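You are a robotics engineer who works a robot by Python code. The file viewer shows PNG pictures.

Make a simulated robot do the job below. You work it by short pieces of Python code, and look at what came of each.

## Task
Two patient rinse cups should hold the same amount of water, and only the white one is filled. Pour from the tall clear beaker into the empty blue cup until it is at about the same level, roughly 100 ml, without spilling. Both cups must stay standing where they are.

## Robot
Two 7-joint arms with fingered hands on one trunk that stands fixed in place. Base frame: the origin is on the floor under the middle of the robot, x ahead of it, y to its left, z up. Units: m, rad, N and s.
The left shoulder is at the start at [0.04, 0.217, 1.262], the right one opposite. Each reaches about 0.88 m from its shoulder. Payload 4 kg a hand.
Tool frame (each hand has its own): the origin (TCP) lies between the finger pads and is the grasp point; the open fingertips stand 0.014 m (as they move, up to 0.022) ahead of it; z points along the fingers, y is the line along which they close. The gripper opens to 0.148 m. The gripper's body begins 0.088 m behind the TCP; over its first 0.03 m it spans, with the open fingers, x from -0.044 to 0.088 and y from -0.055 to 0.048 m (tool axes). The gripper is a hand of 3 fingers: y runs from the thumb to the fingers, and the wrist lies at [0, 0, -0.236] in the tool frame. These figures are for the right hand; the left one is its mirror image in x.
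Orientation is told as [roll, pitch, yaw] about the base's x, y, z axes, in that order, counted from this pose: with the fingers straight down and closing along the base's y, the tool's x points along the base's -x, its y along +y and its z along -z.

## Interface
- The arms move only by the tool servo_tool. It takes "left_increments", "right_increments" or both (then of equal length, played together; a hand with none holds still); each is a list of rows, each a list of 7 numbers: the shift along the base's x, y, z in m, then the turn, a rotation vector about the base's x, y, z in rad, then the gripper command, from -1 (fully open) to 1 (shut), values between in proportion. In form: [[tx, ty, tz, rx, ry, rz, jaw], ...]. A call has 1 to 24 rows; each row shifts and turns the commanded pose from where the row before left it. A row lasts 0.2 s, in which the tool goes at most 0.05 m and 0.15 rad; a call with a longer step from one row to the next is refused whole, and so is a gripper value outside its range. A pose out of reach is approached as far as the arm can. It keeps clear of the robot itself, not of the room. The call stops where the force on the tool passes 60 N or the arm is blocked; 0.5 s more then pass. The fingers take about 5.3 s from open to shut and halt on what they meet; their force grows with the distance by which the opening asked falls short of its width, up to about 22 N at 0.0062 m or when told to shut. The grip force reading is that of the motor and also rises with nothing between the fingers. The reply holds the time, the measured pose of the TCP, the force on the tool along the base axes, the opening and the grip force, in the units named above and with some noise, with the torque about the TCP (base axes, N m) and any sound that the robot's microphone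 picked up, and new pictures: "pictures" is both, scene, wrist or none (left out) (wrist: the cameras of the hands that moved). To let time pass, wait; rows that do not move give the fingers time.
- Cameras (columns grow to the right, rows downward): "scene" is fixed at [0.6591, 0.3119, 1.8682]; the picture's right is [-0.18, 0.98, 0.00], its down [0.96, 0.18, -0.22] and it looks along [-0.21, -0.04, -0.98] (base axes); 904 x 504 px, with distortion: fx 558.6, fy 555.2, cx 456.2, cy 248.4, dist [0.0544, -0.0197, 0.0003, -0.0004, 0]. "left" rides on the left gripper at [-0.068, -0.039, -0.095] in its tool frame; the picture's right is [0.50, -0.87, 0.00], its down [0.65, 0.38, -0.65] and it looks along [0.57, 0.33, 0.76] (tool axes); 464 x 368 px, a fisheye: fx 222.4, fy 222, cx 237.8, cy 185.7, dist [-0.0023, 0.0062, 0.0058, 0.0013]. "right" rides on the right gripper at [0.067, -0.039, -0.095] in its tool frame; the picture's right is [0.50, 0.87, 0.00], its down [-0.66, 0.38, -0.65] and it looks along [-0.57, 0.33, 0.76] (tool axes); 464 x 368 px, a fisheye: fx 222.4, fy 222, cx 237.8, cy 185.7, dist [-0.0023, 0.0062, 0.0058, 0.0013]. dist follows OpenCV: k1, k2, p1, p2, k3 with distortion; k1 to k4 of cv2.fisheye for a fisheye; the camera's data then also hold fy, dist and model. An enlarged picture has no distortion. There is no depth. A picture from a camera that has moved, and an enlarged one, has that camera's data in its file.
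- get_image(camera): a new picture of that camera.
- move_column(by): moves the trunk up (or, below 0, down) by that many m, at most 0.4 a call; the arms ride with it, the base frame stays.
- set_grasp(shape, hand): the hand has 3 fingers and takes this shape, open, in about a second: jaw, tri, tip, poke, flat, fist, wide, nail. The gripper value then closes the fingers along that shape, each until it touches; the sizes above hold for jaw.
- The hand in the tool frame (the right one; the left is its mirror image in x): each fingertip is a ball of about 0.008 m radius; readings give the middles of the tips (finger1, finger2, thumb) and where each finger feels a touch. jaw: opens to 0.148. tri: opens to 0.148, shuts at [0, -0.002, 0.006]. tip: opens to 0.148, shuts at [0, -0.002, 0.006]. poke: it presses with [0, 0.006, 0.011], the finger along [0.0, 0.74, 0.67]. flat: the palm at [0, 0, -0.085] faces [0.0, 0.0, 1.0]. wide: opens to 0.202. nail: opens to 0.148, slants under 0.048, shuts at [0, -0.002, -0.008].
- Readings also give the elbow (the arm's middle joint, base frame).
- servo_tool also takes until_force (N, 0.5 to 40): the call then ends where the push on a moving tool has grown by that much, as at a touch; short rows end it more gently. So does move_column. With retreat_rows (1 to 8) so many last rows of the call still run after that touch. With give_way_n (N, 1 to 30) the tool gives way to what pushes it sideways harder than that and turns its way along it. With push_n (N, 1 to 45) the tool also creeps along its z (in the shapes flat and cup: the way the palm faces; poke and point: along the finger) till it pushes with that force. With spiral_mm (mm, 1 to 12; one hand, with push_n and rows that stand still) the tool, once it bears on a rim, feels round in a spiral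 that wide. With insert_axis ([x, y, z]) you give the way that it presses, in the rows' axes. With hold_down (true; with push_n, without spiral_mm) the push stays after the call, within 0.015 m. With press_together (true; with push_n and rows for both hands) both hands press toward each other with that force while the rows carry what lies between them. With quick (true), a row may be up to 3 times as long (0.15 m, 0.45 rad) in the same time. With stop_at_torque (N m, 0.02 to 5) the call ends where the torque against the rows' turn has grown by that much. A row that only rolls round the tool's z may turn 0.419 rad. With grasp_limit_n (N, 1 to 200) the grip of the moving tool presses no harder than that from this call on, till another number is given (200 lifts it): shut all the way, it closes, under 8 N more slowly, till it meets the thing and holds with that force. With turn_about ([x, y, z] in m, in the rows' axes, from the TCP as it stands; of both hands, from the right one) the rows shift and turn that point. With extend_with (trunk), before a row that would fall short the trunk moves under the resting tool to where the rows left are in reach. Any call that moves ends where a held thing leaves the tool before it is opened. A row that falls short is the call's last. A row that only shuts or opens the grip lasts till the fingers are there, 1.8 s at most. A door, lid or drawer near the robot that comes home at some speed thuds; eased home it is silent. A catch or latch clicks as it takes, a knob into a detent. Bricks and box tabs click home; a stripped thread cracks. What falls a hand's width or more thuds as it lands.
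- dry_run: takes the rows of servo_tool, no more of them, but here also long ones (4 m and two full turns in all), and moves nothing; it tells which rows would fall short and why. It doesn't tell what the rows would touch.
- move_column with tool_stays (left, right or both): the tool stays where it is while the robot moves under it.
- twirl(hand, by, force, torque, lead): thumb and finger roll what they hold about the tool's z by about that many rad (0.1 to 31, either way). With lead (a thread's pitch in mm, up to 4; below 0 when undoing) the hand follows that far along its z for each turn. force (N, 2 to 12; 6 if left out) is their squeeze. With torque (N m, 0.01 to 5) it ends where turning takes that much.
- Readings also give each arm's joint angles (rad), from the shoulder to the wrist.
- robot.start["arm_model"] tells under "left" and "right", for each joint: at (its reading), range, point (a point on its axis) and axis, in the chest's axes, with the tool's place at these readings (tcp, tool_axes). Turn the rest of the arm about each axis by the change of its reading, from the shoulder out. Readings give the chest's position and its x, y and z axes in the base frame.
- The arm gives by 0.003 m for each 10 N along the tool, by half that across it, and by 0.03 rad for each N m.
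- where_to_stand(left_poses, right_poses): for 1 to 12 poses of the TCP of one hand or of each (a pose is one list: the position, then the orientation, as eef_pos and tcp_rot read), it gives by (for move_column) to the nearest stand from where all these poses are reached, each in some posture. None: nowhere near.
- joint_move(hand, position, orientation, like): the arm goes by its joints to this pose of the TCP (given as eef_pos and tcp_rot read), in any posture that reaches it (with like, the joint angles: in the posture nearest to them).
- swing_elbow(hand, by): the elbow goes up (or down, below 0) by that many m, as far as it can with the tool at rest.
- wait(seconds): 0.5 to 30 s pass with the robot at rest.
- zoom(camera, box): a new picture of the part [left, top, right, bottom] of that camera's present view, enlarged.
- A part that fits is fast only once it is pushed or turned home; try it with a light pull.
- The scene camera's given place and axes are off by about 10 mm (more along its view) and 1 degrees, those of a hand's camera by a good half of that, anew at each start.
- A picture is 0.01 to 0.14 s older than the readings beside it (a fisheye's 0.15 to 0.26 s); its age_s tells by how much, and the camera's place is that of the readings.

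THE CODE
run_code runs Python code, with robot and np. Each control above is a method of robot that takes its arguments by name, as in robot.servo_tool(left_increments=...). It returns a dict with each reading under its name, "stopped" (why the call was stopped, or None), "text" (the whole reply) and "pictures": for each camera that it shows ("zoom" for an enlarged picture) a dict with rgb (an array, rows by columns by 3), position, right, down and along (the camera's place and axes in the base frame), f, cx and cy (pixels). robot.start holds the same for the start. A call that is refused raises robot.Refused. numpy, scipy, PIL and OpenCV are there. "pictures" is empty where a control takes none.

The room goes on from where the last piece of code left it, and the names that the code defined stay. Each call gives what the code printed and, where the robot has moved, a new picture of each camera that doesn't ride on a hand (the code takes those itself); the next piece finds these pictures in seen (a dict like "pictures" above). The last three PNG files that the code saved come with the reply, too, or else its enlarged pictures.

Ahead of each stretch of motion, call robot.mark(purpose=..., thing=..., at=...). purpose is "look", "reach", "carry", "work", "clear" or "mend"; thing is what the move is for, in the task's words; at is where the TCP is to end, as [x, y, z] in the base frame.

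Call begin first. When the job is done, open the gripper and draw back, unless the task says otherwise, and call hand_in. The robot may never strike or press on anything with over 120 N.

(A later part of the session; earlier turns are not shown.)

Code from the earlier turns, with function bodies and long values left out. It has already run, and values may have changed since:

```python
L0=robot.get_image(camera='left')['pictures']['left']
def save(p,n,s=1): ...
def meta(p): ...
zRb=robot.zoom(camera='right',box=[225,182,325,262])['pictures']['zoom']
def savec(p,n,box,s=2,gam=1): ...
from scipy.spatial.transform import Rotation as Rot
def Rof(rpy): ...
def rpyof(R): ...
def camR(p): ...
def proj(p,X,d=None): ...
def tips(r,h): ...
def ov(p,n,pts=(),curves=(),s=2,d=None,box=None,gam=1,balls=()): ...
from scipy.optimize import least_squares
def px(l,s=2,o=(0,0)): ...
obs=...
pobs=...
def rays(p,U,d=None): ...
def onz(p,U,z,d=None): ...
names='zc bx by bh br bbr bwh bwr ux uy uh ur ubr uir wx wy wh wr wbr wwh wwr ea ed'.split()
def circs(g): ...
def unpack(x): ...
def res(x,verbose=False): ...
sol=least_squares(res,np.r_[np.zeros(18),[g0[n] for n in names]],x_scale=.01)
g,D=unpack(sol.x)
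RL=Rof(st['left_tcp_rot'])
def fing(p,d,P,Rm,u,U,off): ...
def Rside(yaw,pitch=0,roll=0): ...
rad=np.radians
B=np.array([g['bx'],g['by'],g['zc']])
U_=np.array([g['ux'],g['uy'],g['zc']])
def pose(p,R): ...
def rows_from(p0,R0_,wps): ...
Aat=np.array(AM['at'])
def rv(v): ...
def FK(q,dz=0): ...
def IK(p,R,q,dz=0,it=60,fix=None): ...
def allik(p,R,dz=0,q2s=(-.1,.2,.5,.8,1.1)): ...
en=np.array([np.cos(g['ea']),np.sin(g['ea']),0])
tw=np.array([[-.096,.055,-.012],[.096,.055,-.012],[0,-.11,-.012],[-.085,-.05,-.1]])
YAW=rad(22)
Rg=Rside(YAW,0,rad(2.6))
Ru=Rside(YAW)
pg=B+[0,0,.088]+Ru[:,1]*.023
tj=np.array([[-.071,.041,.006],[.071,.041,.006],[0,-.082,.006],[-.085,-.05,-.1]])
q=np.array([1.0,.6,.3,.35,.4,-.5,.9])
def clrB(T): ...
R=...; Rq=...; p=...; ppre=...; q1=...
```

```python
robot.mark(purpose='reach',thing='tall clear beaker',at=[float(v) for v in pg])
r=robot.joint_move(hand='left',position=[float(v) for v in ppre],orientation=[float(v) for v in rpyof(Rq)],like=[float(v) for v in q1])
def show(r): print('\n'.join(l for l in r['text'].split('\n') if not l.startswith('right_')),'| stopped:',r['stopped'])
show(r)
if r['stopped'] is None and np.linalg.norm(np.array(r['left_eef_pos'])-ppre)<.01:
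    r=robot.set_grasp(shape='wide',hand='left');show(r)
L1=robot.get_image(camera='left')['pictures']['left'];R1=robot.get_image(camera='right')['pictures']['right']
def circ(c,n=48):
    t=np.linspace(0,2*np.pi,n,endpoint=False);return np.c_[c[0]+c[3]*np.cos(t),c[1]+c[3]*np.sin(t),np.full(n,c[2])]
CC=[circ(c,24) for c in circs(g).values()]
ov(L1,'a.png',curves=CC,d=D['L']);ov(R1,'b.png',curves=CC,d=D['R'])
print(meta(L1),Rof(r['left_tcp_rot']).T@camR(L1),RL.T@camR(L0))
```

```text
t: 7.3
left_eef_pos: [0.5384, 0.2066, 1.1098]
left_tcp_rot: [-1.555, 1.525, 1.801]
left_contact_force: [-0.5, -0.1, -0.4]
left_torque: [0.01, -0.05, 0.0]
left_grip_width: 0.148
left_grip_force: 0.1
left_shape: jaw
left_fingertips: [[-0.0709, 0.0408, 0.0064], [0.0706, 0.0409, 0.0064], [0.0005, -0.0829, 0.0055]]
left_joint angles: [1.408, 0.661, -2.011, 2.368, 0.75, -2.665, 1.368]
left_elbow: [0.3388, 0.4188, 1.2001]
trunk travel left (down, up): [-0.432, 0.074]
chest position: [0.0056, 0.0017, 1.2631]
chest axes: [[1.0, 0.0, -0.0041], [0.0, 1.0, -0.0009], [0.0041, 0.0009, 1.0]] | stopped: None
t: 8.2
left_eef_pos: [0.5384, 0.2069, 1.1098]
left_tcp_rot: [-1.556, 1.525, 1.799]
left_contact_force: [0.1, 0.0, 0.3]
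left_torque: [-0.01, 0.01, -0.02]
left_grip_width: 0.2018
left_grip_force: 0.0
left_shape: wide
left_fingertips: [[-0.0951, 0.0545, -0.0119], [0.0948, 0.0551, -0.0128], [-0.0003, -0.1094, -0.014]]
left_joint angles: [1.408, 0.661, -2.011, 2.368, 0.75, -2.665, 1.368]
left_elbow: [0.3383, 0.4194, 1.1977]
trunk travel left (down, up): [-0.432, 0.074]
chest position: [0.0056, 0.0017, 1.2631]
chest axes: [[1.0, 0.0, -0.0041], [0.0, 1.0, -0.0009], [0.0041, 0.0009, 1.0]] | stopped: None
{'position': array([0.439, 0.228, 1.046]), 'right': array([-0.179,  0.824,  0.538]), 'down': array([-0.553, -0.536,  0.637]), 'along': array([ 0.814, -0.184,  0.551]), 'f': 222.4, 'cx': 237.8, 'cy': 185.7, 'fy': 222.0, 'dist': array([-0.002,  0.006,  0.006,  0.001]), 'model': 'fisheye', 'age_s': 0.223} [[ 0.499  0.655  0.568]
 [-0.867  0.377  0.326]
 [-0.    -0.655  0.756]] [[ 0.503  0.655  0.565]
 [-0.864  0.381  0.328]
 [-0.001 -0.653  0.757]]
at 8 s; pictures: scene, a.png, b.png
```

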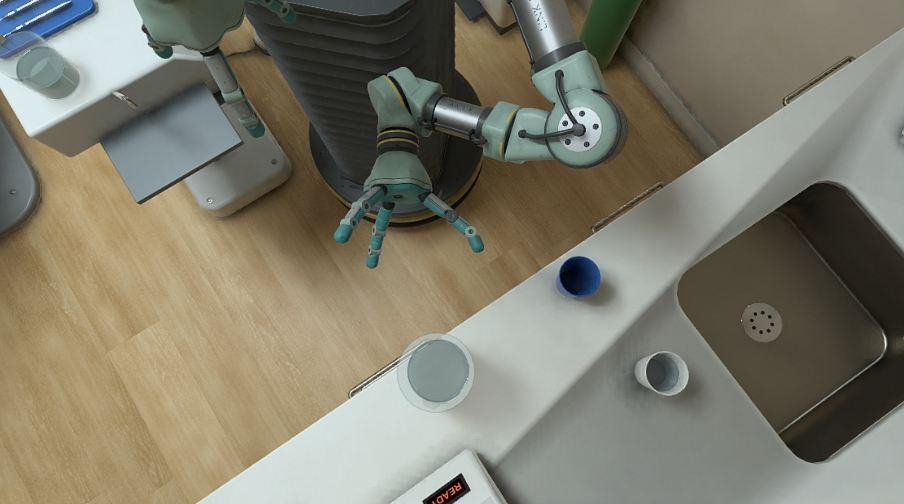

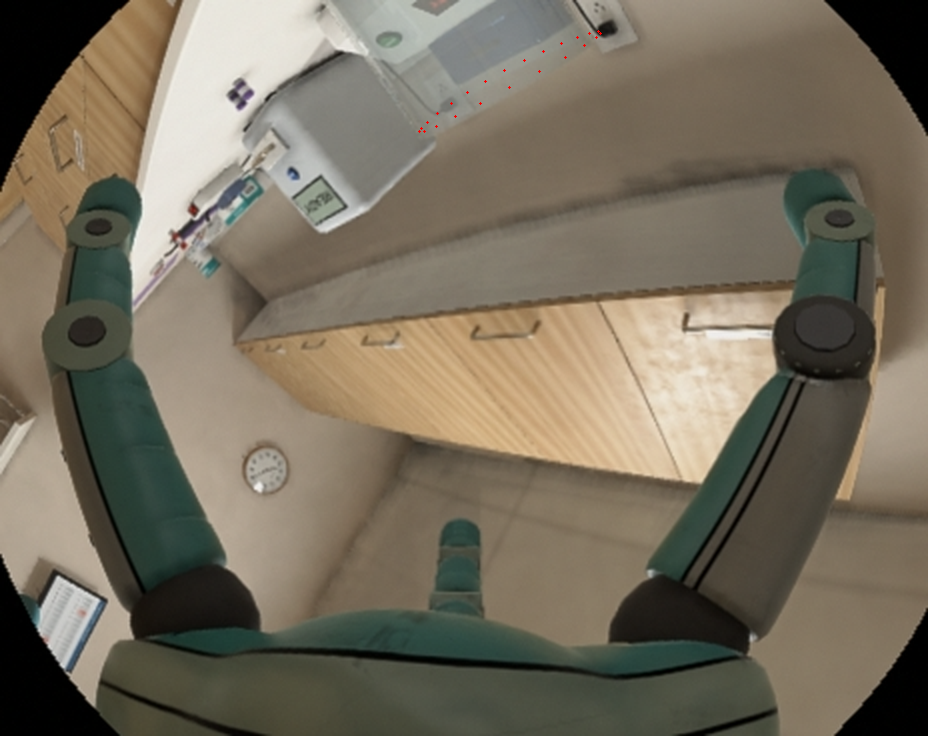

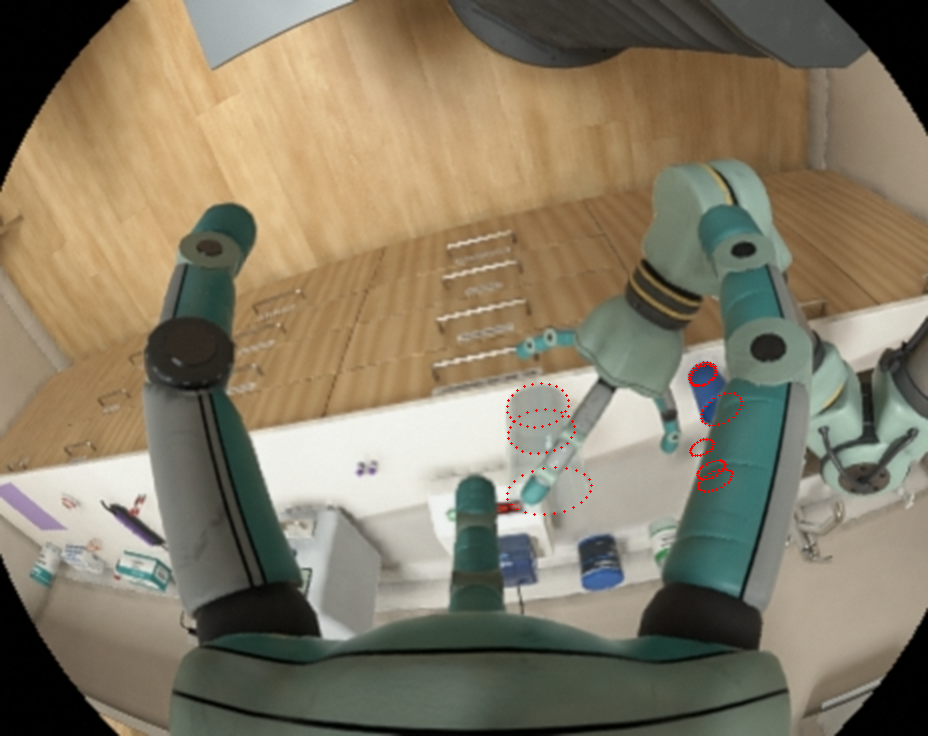

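```python
def cur(r): return np.array(r['left_eef_pos']),Rof(r['left_tcp_rot'])
r1=r
p1,Rm1=cur(r)
wps=[(pg-Ru[:,2]*.06+[0,0,.025],Rg,-.8),(pg,Rg,-.7),(pg+[0,0,.05],Rg,0),(U_+[0,0,.14]+Ru[:,1]*.16,Rside(YAW,0,-rad(20)),0)]
for t in (40,60,70,78): wps.append((U_+[0,0,.145]+Ru[:,1]*.105,Rside(YAW,0,-rad(t)),0))
print(robot.dry_run(left_increments=rows_from(p1,Rm1,wps))['text'])
zL1=robot.zoom(camera='left',box=[170,0,320,110])['pictures']['zoom']
ov(zL1,'a.png',curves=CC,d=D['L'])
zS3=robot.zoom(camera='scene',box=[320,180,500,281])['pictures']['zoom']
T1=tips(r,'left');ov(zS3,'b.png',T1,balls=T1,d=D['S'])
zR4=robot.zoom(camera='right',box=[245,155,355,265])['pictures']['zoom'];ov(zR4,'c.png',T1,curves=CC,balls=T1,d=D['R'])
print(zR4['position'],zRb['position'],r['right_eef_pos'])
```

```text
every row is in reach
left fingertips at the last pose, as now bent (base frame): [[0.559, 0.281, 1.093], [0.489, 0.453, 1.132], [0.51, 0.398, 0.952]]
[ 0.316 -0.031  1.386] [ 0.316 -0.031  1.386] [0.384, 0.0057, 1.2901]
at 8 s; pictures: scene, a.png, b.png, c.png
```

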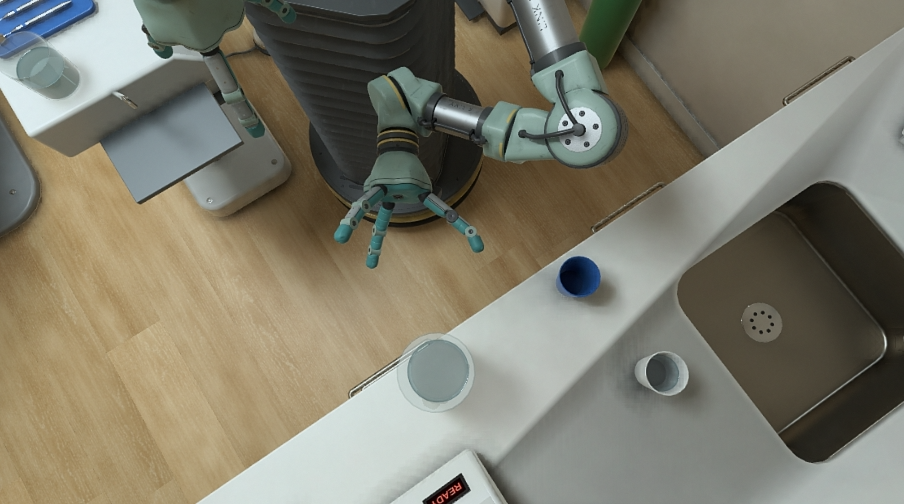

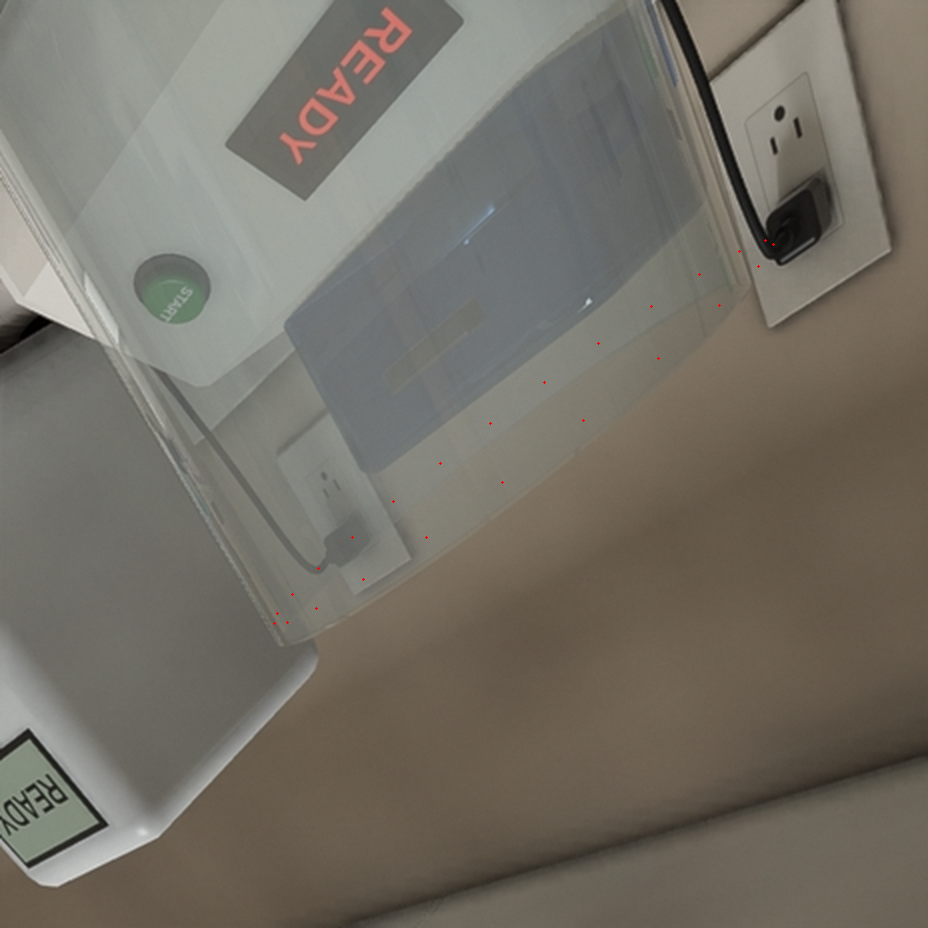

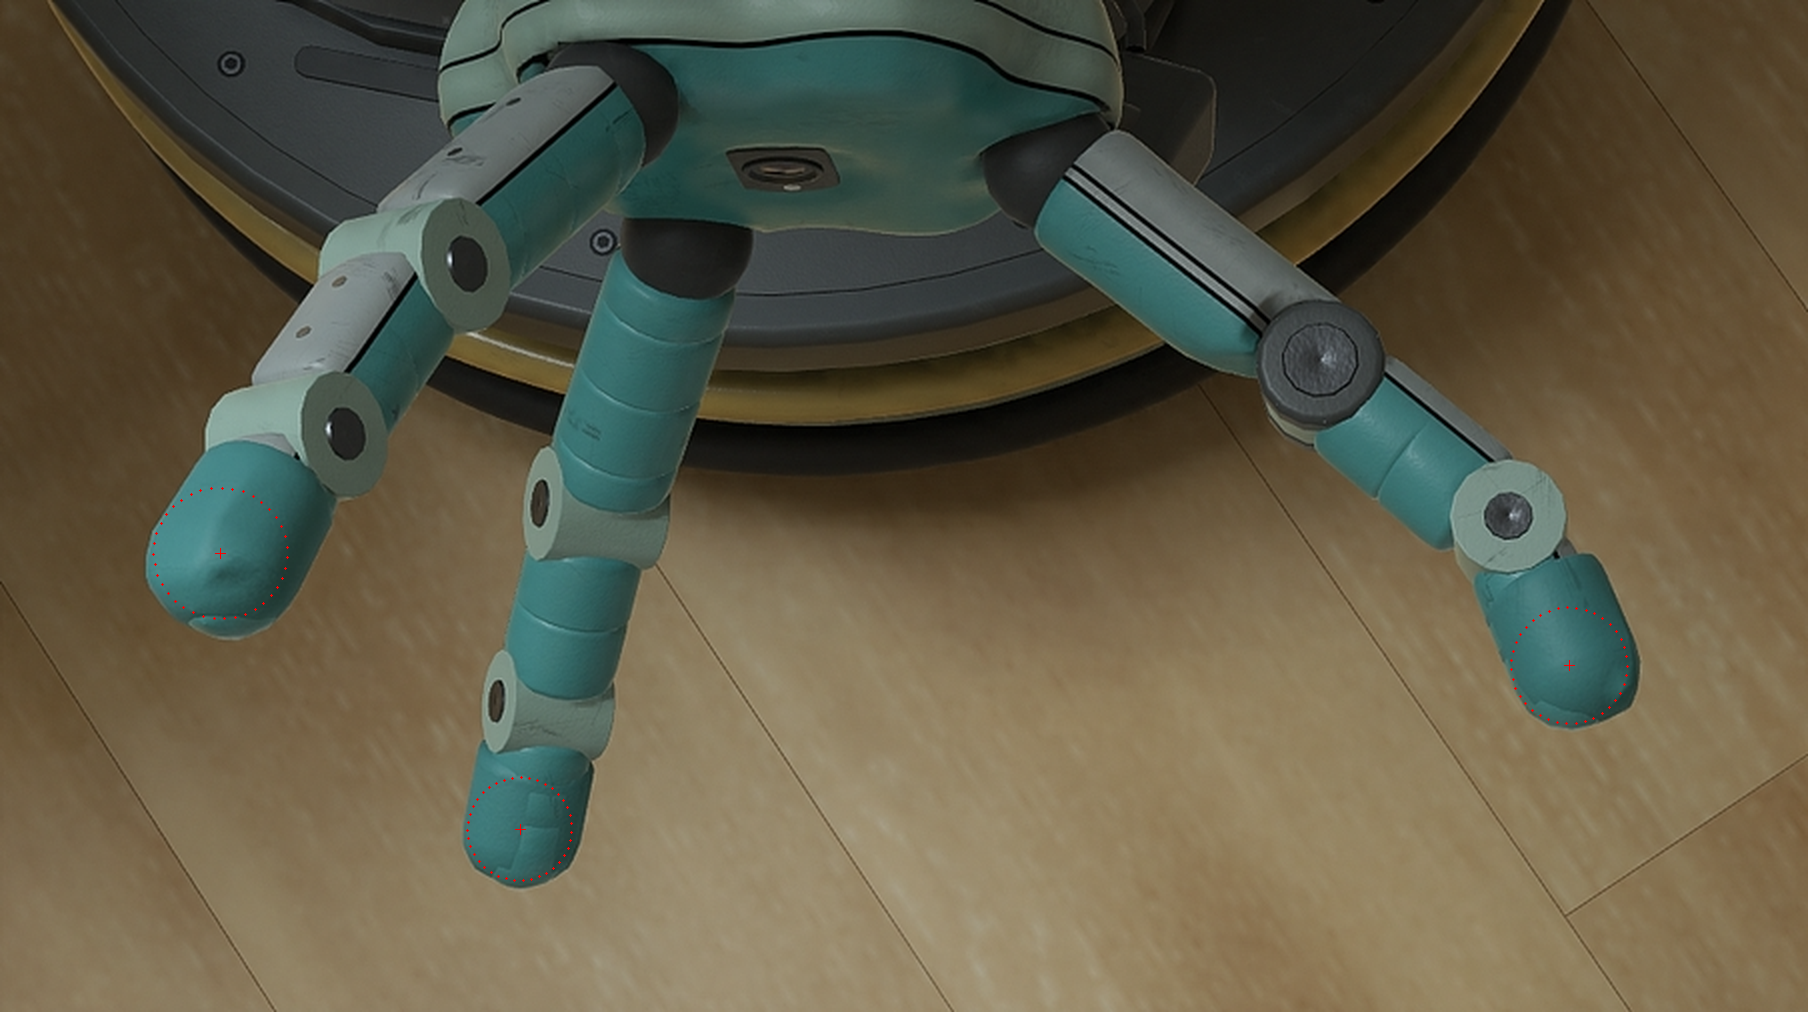

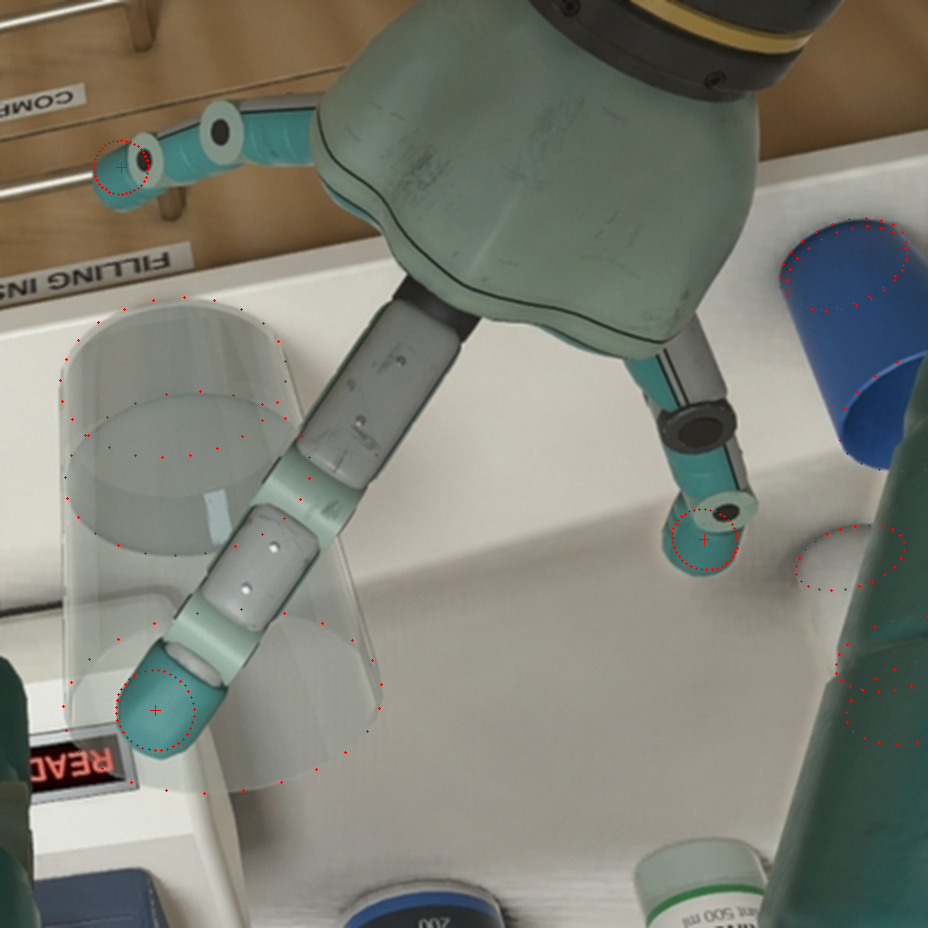

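```python
obs+= [('L',zL1,'brim',px([(281,644),(330,627),(420,572),(500,514),(580,452),(660,385),(720,325),(748,285),(600,352),(500,425)]))]
pobs+=[('S',zS3,T1[1],px((224,558))),('S',zS3,T1[0],px((522,828))),('S',zS3,T1[2],px((1573,664))),
 ('R',zR4,T1[1],px((160,714))),('R',zR4,T1[0],px((125,179))),('R',zR4,T1[2],px((702,539)))]
tt=np.linspace(0,2*np.pi,181)
def cres(p,U,c,d):
    Q=proj(p,np.c_[c[0]+c[3]*np.cos(tt),c[1]+c[3]*np.sin(tt),np.full(len(tt),c[2])],d)
    return polyd(Q,U)*((np.array(c[:3])-p['position'])@p['along'])/p['f']
def polyd(Q,U):
    A=Q[:-1];E=Q[1:]-A;W=U[:,None]-A;t=np.clip((W*E).sum(2)/(E*E).sum(1),0,1)
    dd=np.linalg.norm(W-t[...,None]*E,axis=2);i=dd.argmin(1);k=np.arange(len(U))
    return dd[k,i]*np.sign(E[i,0]*W[k,i,1]-E[i,1]*W[k,i,0])
def res(x,verbose=False):
    g,D=unpack(x);C=circs(g);r=[]
    for cam,p,k,U in obs:
        if k=='edge':
            X=onz(p,U,g['zc']-.001,D[cam]);e=(X[:,0]*np.cos(g['ea'])+X[:,1]*np.sin(g['ea'])-g['ed'])/.0015
        else: e=cres(p,U,C[k],D[cam])/.0006
        if verbose: print(cam,k,np.round(e.mean(),2),np.round(e.std(),2),end='; ')
        r.append(e)
    for cam,p,X,U in pobs:
        c,V=rays(p,U,D[cam]);e=np.cross(V[0],X-c)/.0012
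        if verbose: print(cam,np.round(e,1),end='; ')
        r.append(e)
    r.append(D['S']/np.array([.007,.007,.012,.012,.012,.012]))
    for k in 'LR': r.append(D[k]/np.array([.004,.004,.006,.007,.007,.007]))
    return np.concatenate(r)
sol=least_squares(res,sol.x,x_scale=.01)
g,D=unpack(sol.x);sd=np.sqrt(np.diag(np.linalg.inv(sol.jac.T@sol.jac)))
res(sol.x,True);print()
for n,s_ in zip(names,sd[18:]): print(n,round(g[n],4),round(s_,4),end=' | ')
print({k:np.round(v*1000,1) for k,v in D.items()})
CC=[circ(c,48) for c in circs(g).values()]
ov(zL1,'a.png',curves=CC,d=D['L'])
```

```text
R brim -0.03 0.88; R bwat -0.3 0.98; R bbase 0.01 0.85; S brim 0.02 0.34; S bwat 0.23 0.77; S urim 0.0 0.3; S ubase -0.06 0.23; S ubot 0.0 0.28; S wrim 0.05 0.21; S wbase 0.22 0.19; S wwat 0.38 0.41; L urim -0.02 0.37; L ubase 0.1 0.64; L wrim -0.2 0.73; L wwat -0.43 0.94; L wbase 0.03 0.31; R ubase -0.14 0.5; R urim -0.04 0.34; R wbase -0.72 0.39; R edge -1.06 0.27; R edge -0.55 0.14; L edge -0.11 0.74; S edge 0.92 0.29; S edge 0.8 0.16; L brim -0.68 1.21; S [ 0.8  1.  -0.1]; S [ 1.3  1.4 -0.7]; S [-0.8 -0.7  0.8]; S [ 0.4 -0.5  0.1]; S [ 0.  -0.7  0.4]; R [1.1 0.2 0.6]; R [0.3 0.2 0.9]; R [-1.1 -1.4 -1.1]; R [-0.6  0.1 -0.7]; R [0.8 0.3 0.4]; L [0.5 1.  0.9]; L [-0.2 -0.7 -0.3]; L [ 0.6  1.4 -0.9]; S [ 0.3 -0.  -0.1]; S [ 0.8 -0.6 -0. ]; S [ 0.7 -0.3 -0.1]; R [-0.6  0.4 -0.4]; R [-2.   2.2 -0.1]; R [0.3 0.5 0.8]; 
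zc 0.9151 0.0009 | bx 0.6784 0.0006 | by 0.2866 0.0004 | bh 0.1588 0.0008 | br 0.0547 0.0001 | bbr 0.0476 0.0005 | bwh 0.0535 0.0007 | bwr 0.0483 0.0001 | ux 0.4923 0.0005 | uy 0.4774 0.0006 | uh 0.0786 0.0005 | ur 0.0329 0.0001 | ubr 0.0238 0.0002 | uir 0.0218 0.0003 | wx 0.6144 0.0008 | wy 0.6282 0.0009 | wh 0.0771 0.0006 | wr 0.0329 0.0001 | wbr 0.0242 0.0003 | wwh 0.0531 0.0008 | wwr 0.0276 0.0002 | ea 0.7894 0.0036 | ed 0.6385 0.0009 | {'S': array([ -2.9,   1.6,   1.7, -17.7,   1.2,  -9.7]), 'L': array([ 4.7,  4.1, -1.7, -8.5,  5.3, -1.4]), 'R': array([-1.8, -0.1, -8.9, -0.4,  0.6, -1.8])}
at 8 s; pictures: a.png
```

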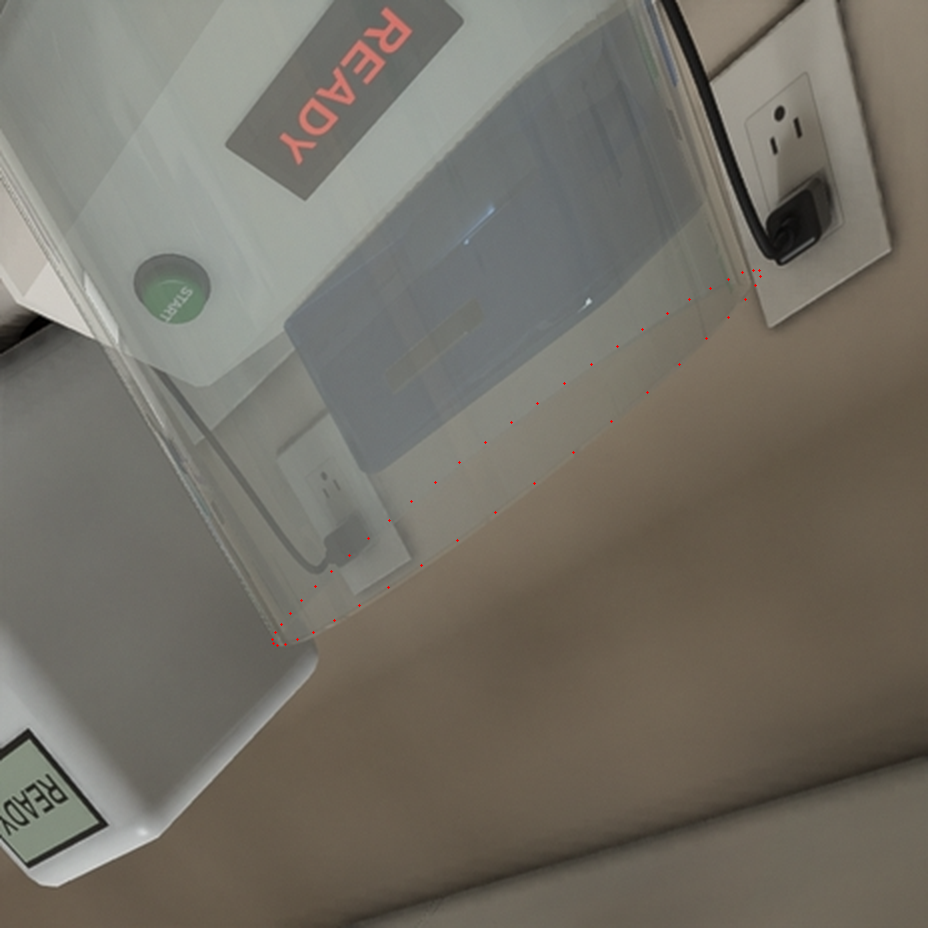

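```python
B=np.array([g['bx'],g['by'],g['zc']]);U_=np.array([g['ux'],g['uy'],g['zc']])
def jaw(rho): return 1-2*(2*rho-.016)/.202
def slerp(Ra,Rb,s): return rv(Rot.from_matrix(Rb@Ra.T).as_rotvec()*s)@Ra
ease=lambda s:s*s*(3-2*s)
def bez(P,s):
    P=[np.array(p,float) for p in P]
    while len(P)>1: P=[a+(b-a)*s for a,b in zip(P[:-1],P[1:])]
    return P[0]
pg=B+[0,0,.088]+Ru[:,1]*.023-Ru[:,2]*.002
pa=pg-Ru[:,2]*.035+[0,0,.015]
p1,Rm1=cur(r)
n=12;wps=[]
for i in range(1,n+1):
    s=ease(i/n);wps.append((bez([p1,pa-Ru[:,2]*.05+[0,0,.01],pa],s),slerp(Rm1,Rg,min(1,s*1.15)),float(-1+(jaw(.092)+1)*min(1,i/8))))
r=robot.servo_tool(left_increments=rows_from(p1,Rm1,wps),pictures='wrist');show(r)
T2=tips(r,'left');print((T2-B)@Ru, pa)
zS4=robot.zoom(camera='scene',box=[330,290,550,414])['pictures']['zoom'];ov(zS4,'a.png',T2,balls=T2,curves=CC,d=D['S'])
L2=robot.get_image(camera='left')['pictures']['left'];ov(L2,'b.png',T2,curves=CC,d=D['L'])
zR5=robot.zoom(camera='right',box=[220,165,320,265])['pictures']['zoom'];ov(zR5,'c.png',T2,curves=CC,balls=T2,d=D['R'])
```

```text
t: 11.0
left_eef_pos: [0.6525, 0.2519, 1.0192]
left_tcp_rot: [-1.631, 1.53, 1.892]
left_contact_force: [0.2, -0.6, 0.4]
left_torque: [0.0, -0.03, 0.01]
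left_grip_width: 0.1689
left_grip_force: 0.1
left_shape: wide
left_fingertips: [[-0.0794, 0.0461, 0.0001], [0.0791, 0.0457, 0.0001], [0.0002, -0.0923, -0.0004]]
left_joint angles: [1.408, 0.513, -2.171, 1.759, 0.553, -2.166, 1.351]
left_elbow: [0.364, 0.3703, 1.1915]
left joints allow a turn about the tool's z of: [4.712, -3.665]
trunk travel left (down, up): [-0.432, 0.074]
chest position: [0.0061, 0.0016, 1.2629]
chest axes: [[1.0, 0.0, -0.0045], [0.0, 1.0, -0.0008], [0.0045, 0.0008, 1.0]] | stopped: None
[[ 0.023  0.065 -0.037]
 [ 0.181  0.071 -0.037]
 [ 0.108 -0.07  -0.037]] [0.653 0.251 1.018]
at 11 s; pictures: scene, a.png, b.png, c.png
```

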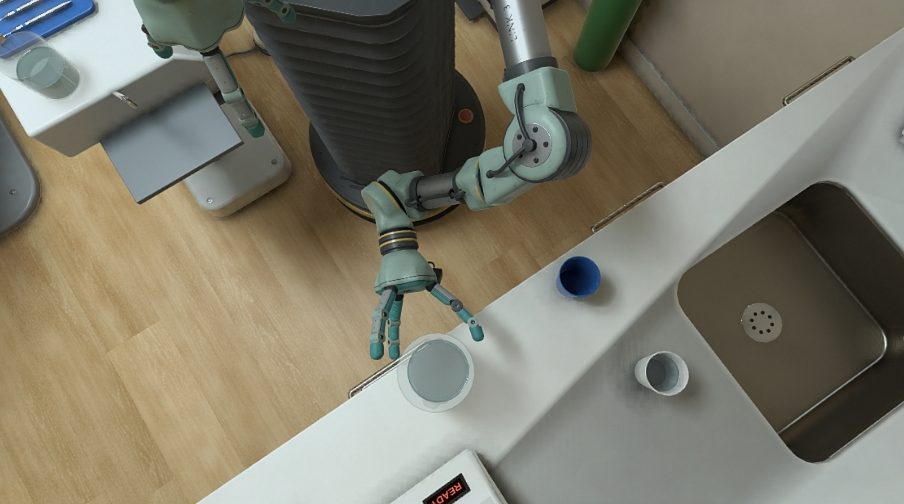

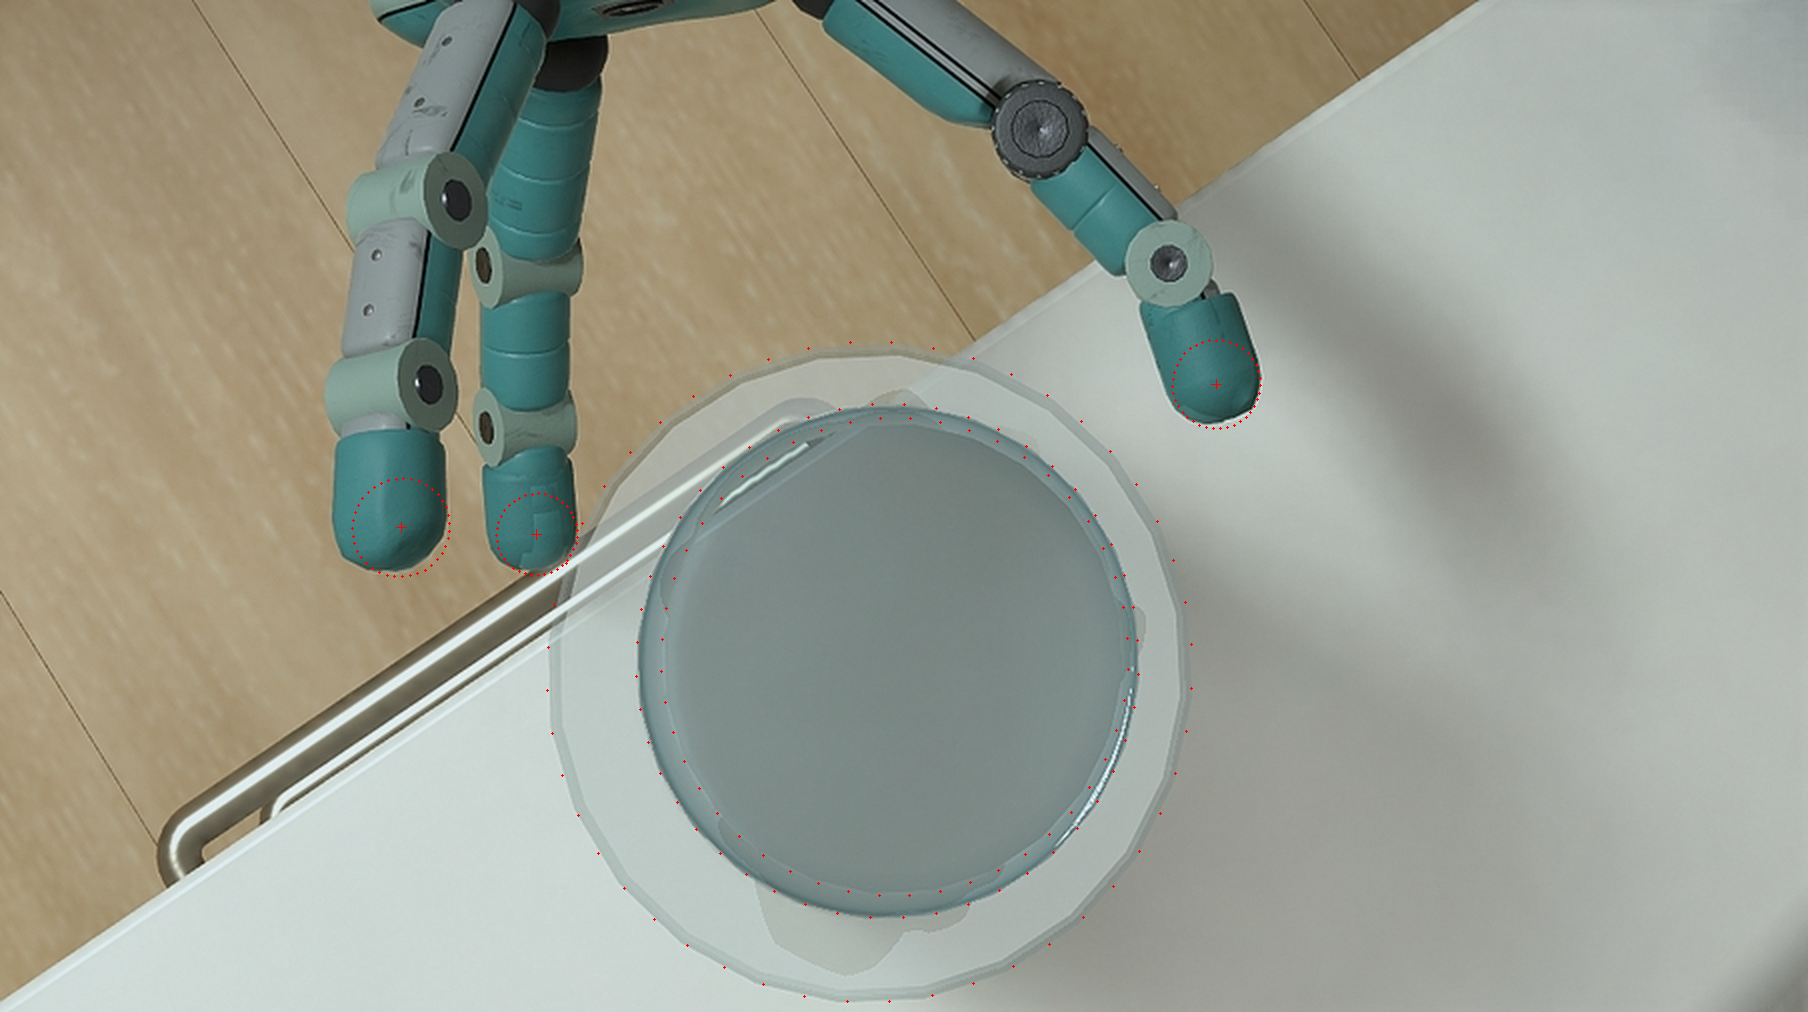

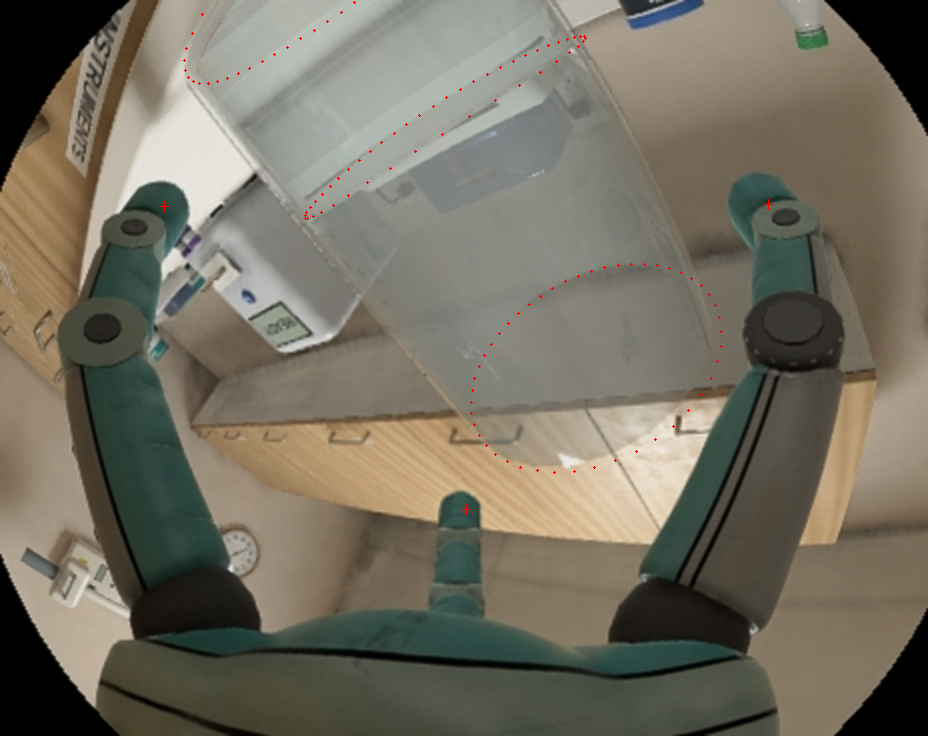

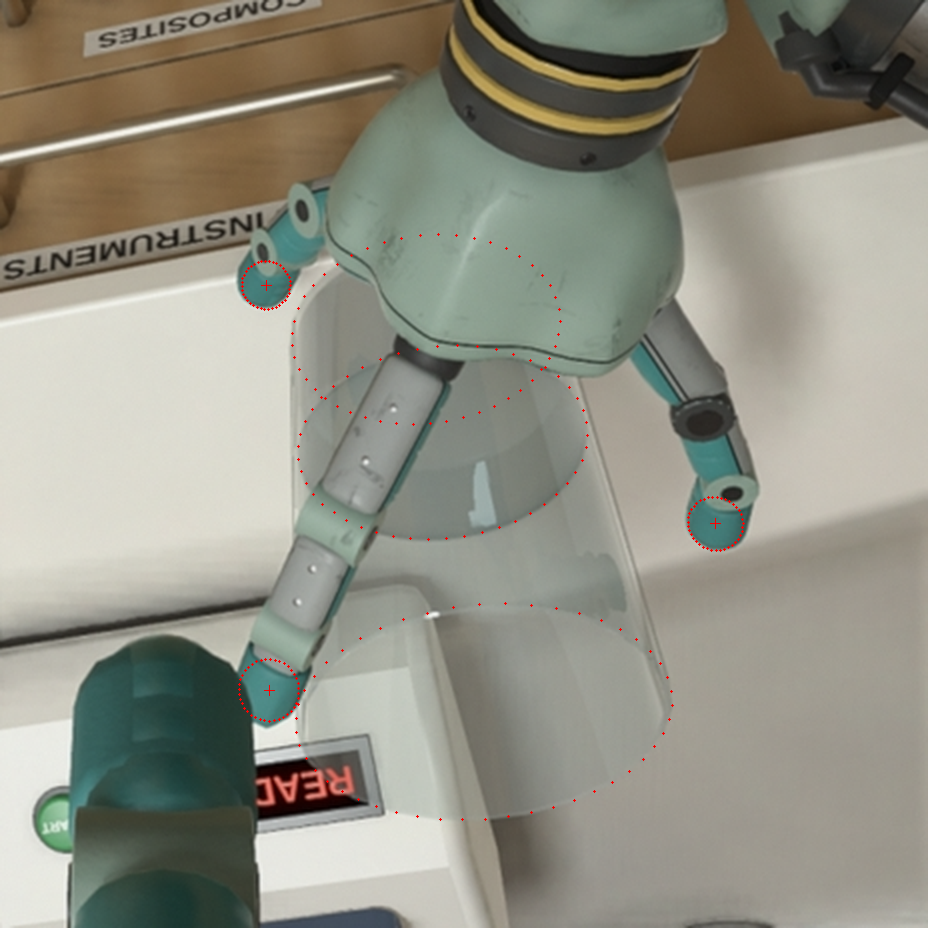

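```python
r2=r;p2,Rm2=cur(r)
Ja=np.vstack([fing(zS3,D['S'],p1,Rm1,[0,-1,0],px([(1321,358),(1508,515)]),.0105),[[.1094,-.014]]])
Jb=np.vstack([fing(zS4,D['S'],p2,Rm2,[0,-1,0],px([(1041,129),(1169,262)]),.0105),[[.0923,-.0004]]])
print(Ja,Jb,fing(zS3,D['S'],p1,Rm1,[0,-1,0],px([(1085,185),(1573,664)]),0),fing(zS4,D['S'],p2,Rm2,[0,-1,0],px([(850,0),(1213,378)]),0))
for J in (Ja,Jb):
    d=np.diff(J,axis=0);print(np.linalg.norm(d,axis=1),np.degrees(np.arctan2(d[:,0],d[:,1])))
zL2=robot.zoom(camera='left',box=[70,0,190,120])['pictures']['zoom'];ov(zL2,'a.png',curves=CC,d=D['L'])
zL3=robot.zoom(camera='left',box=[215,105,375,265])['pictures']['zoom'];ov(zL3,'b.png',curves=CC,d=D['L'])
zL4=robot.zoom(camera='left',box=[130,0,310,140])['pictures']['zoom'];ov(zL4,'c.png',curves=CC,d=D['L'])
```

```text
[[ 0.075 -0.056]
 [ 0.1   -0.033]
 [ 0.109 -0.014]] [[ 0.07  -0.051]
 [ 0.088 -0.023]
 [ 0.092 -0.   ]] [[ 0.042 -0.085]
 [ 0.109 -0.014]] [[ 0.039 -0.083]
 [ 0.092 -0.002]]
[0.034 0.021] [47.613 25.001]
[0.034 0.023] [33.074 10.68 ]
at 11 s; pictures: a.png, b.png, c.png
```

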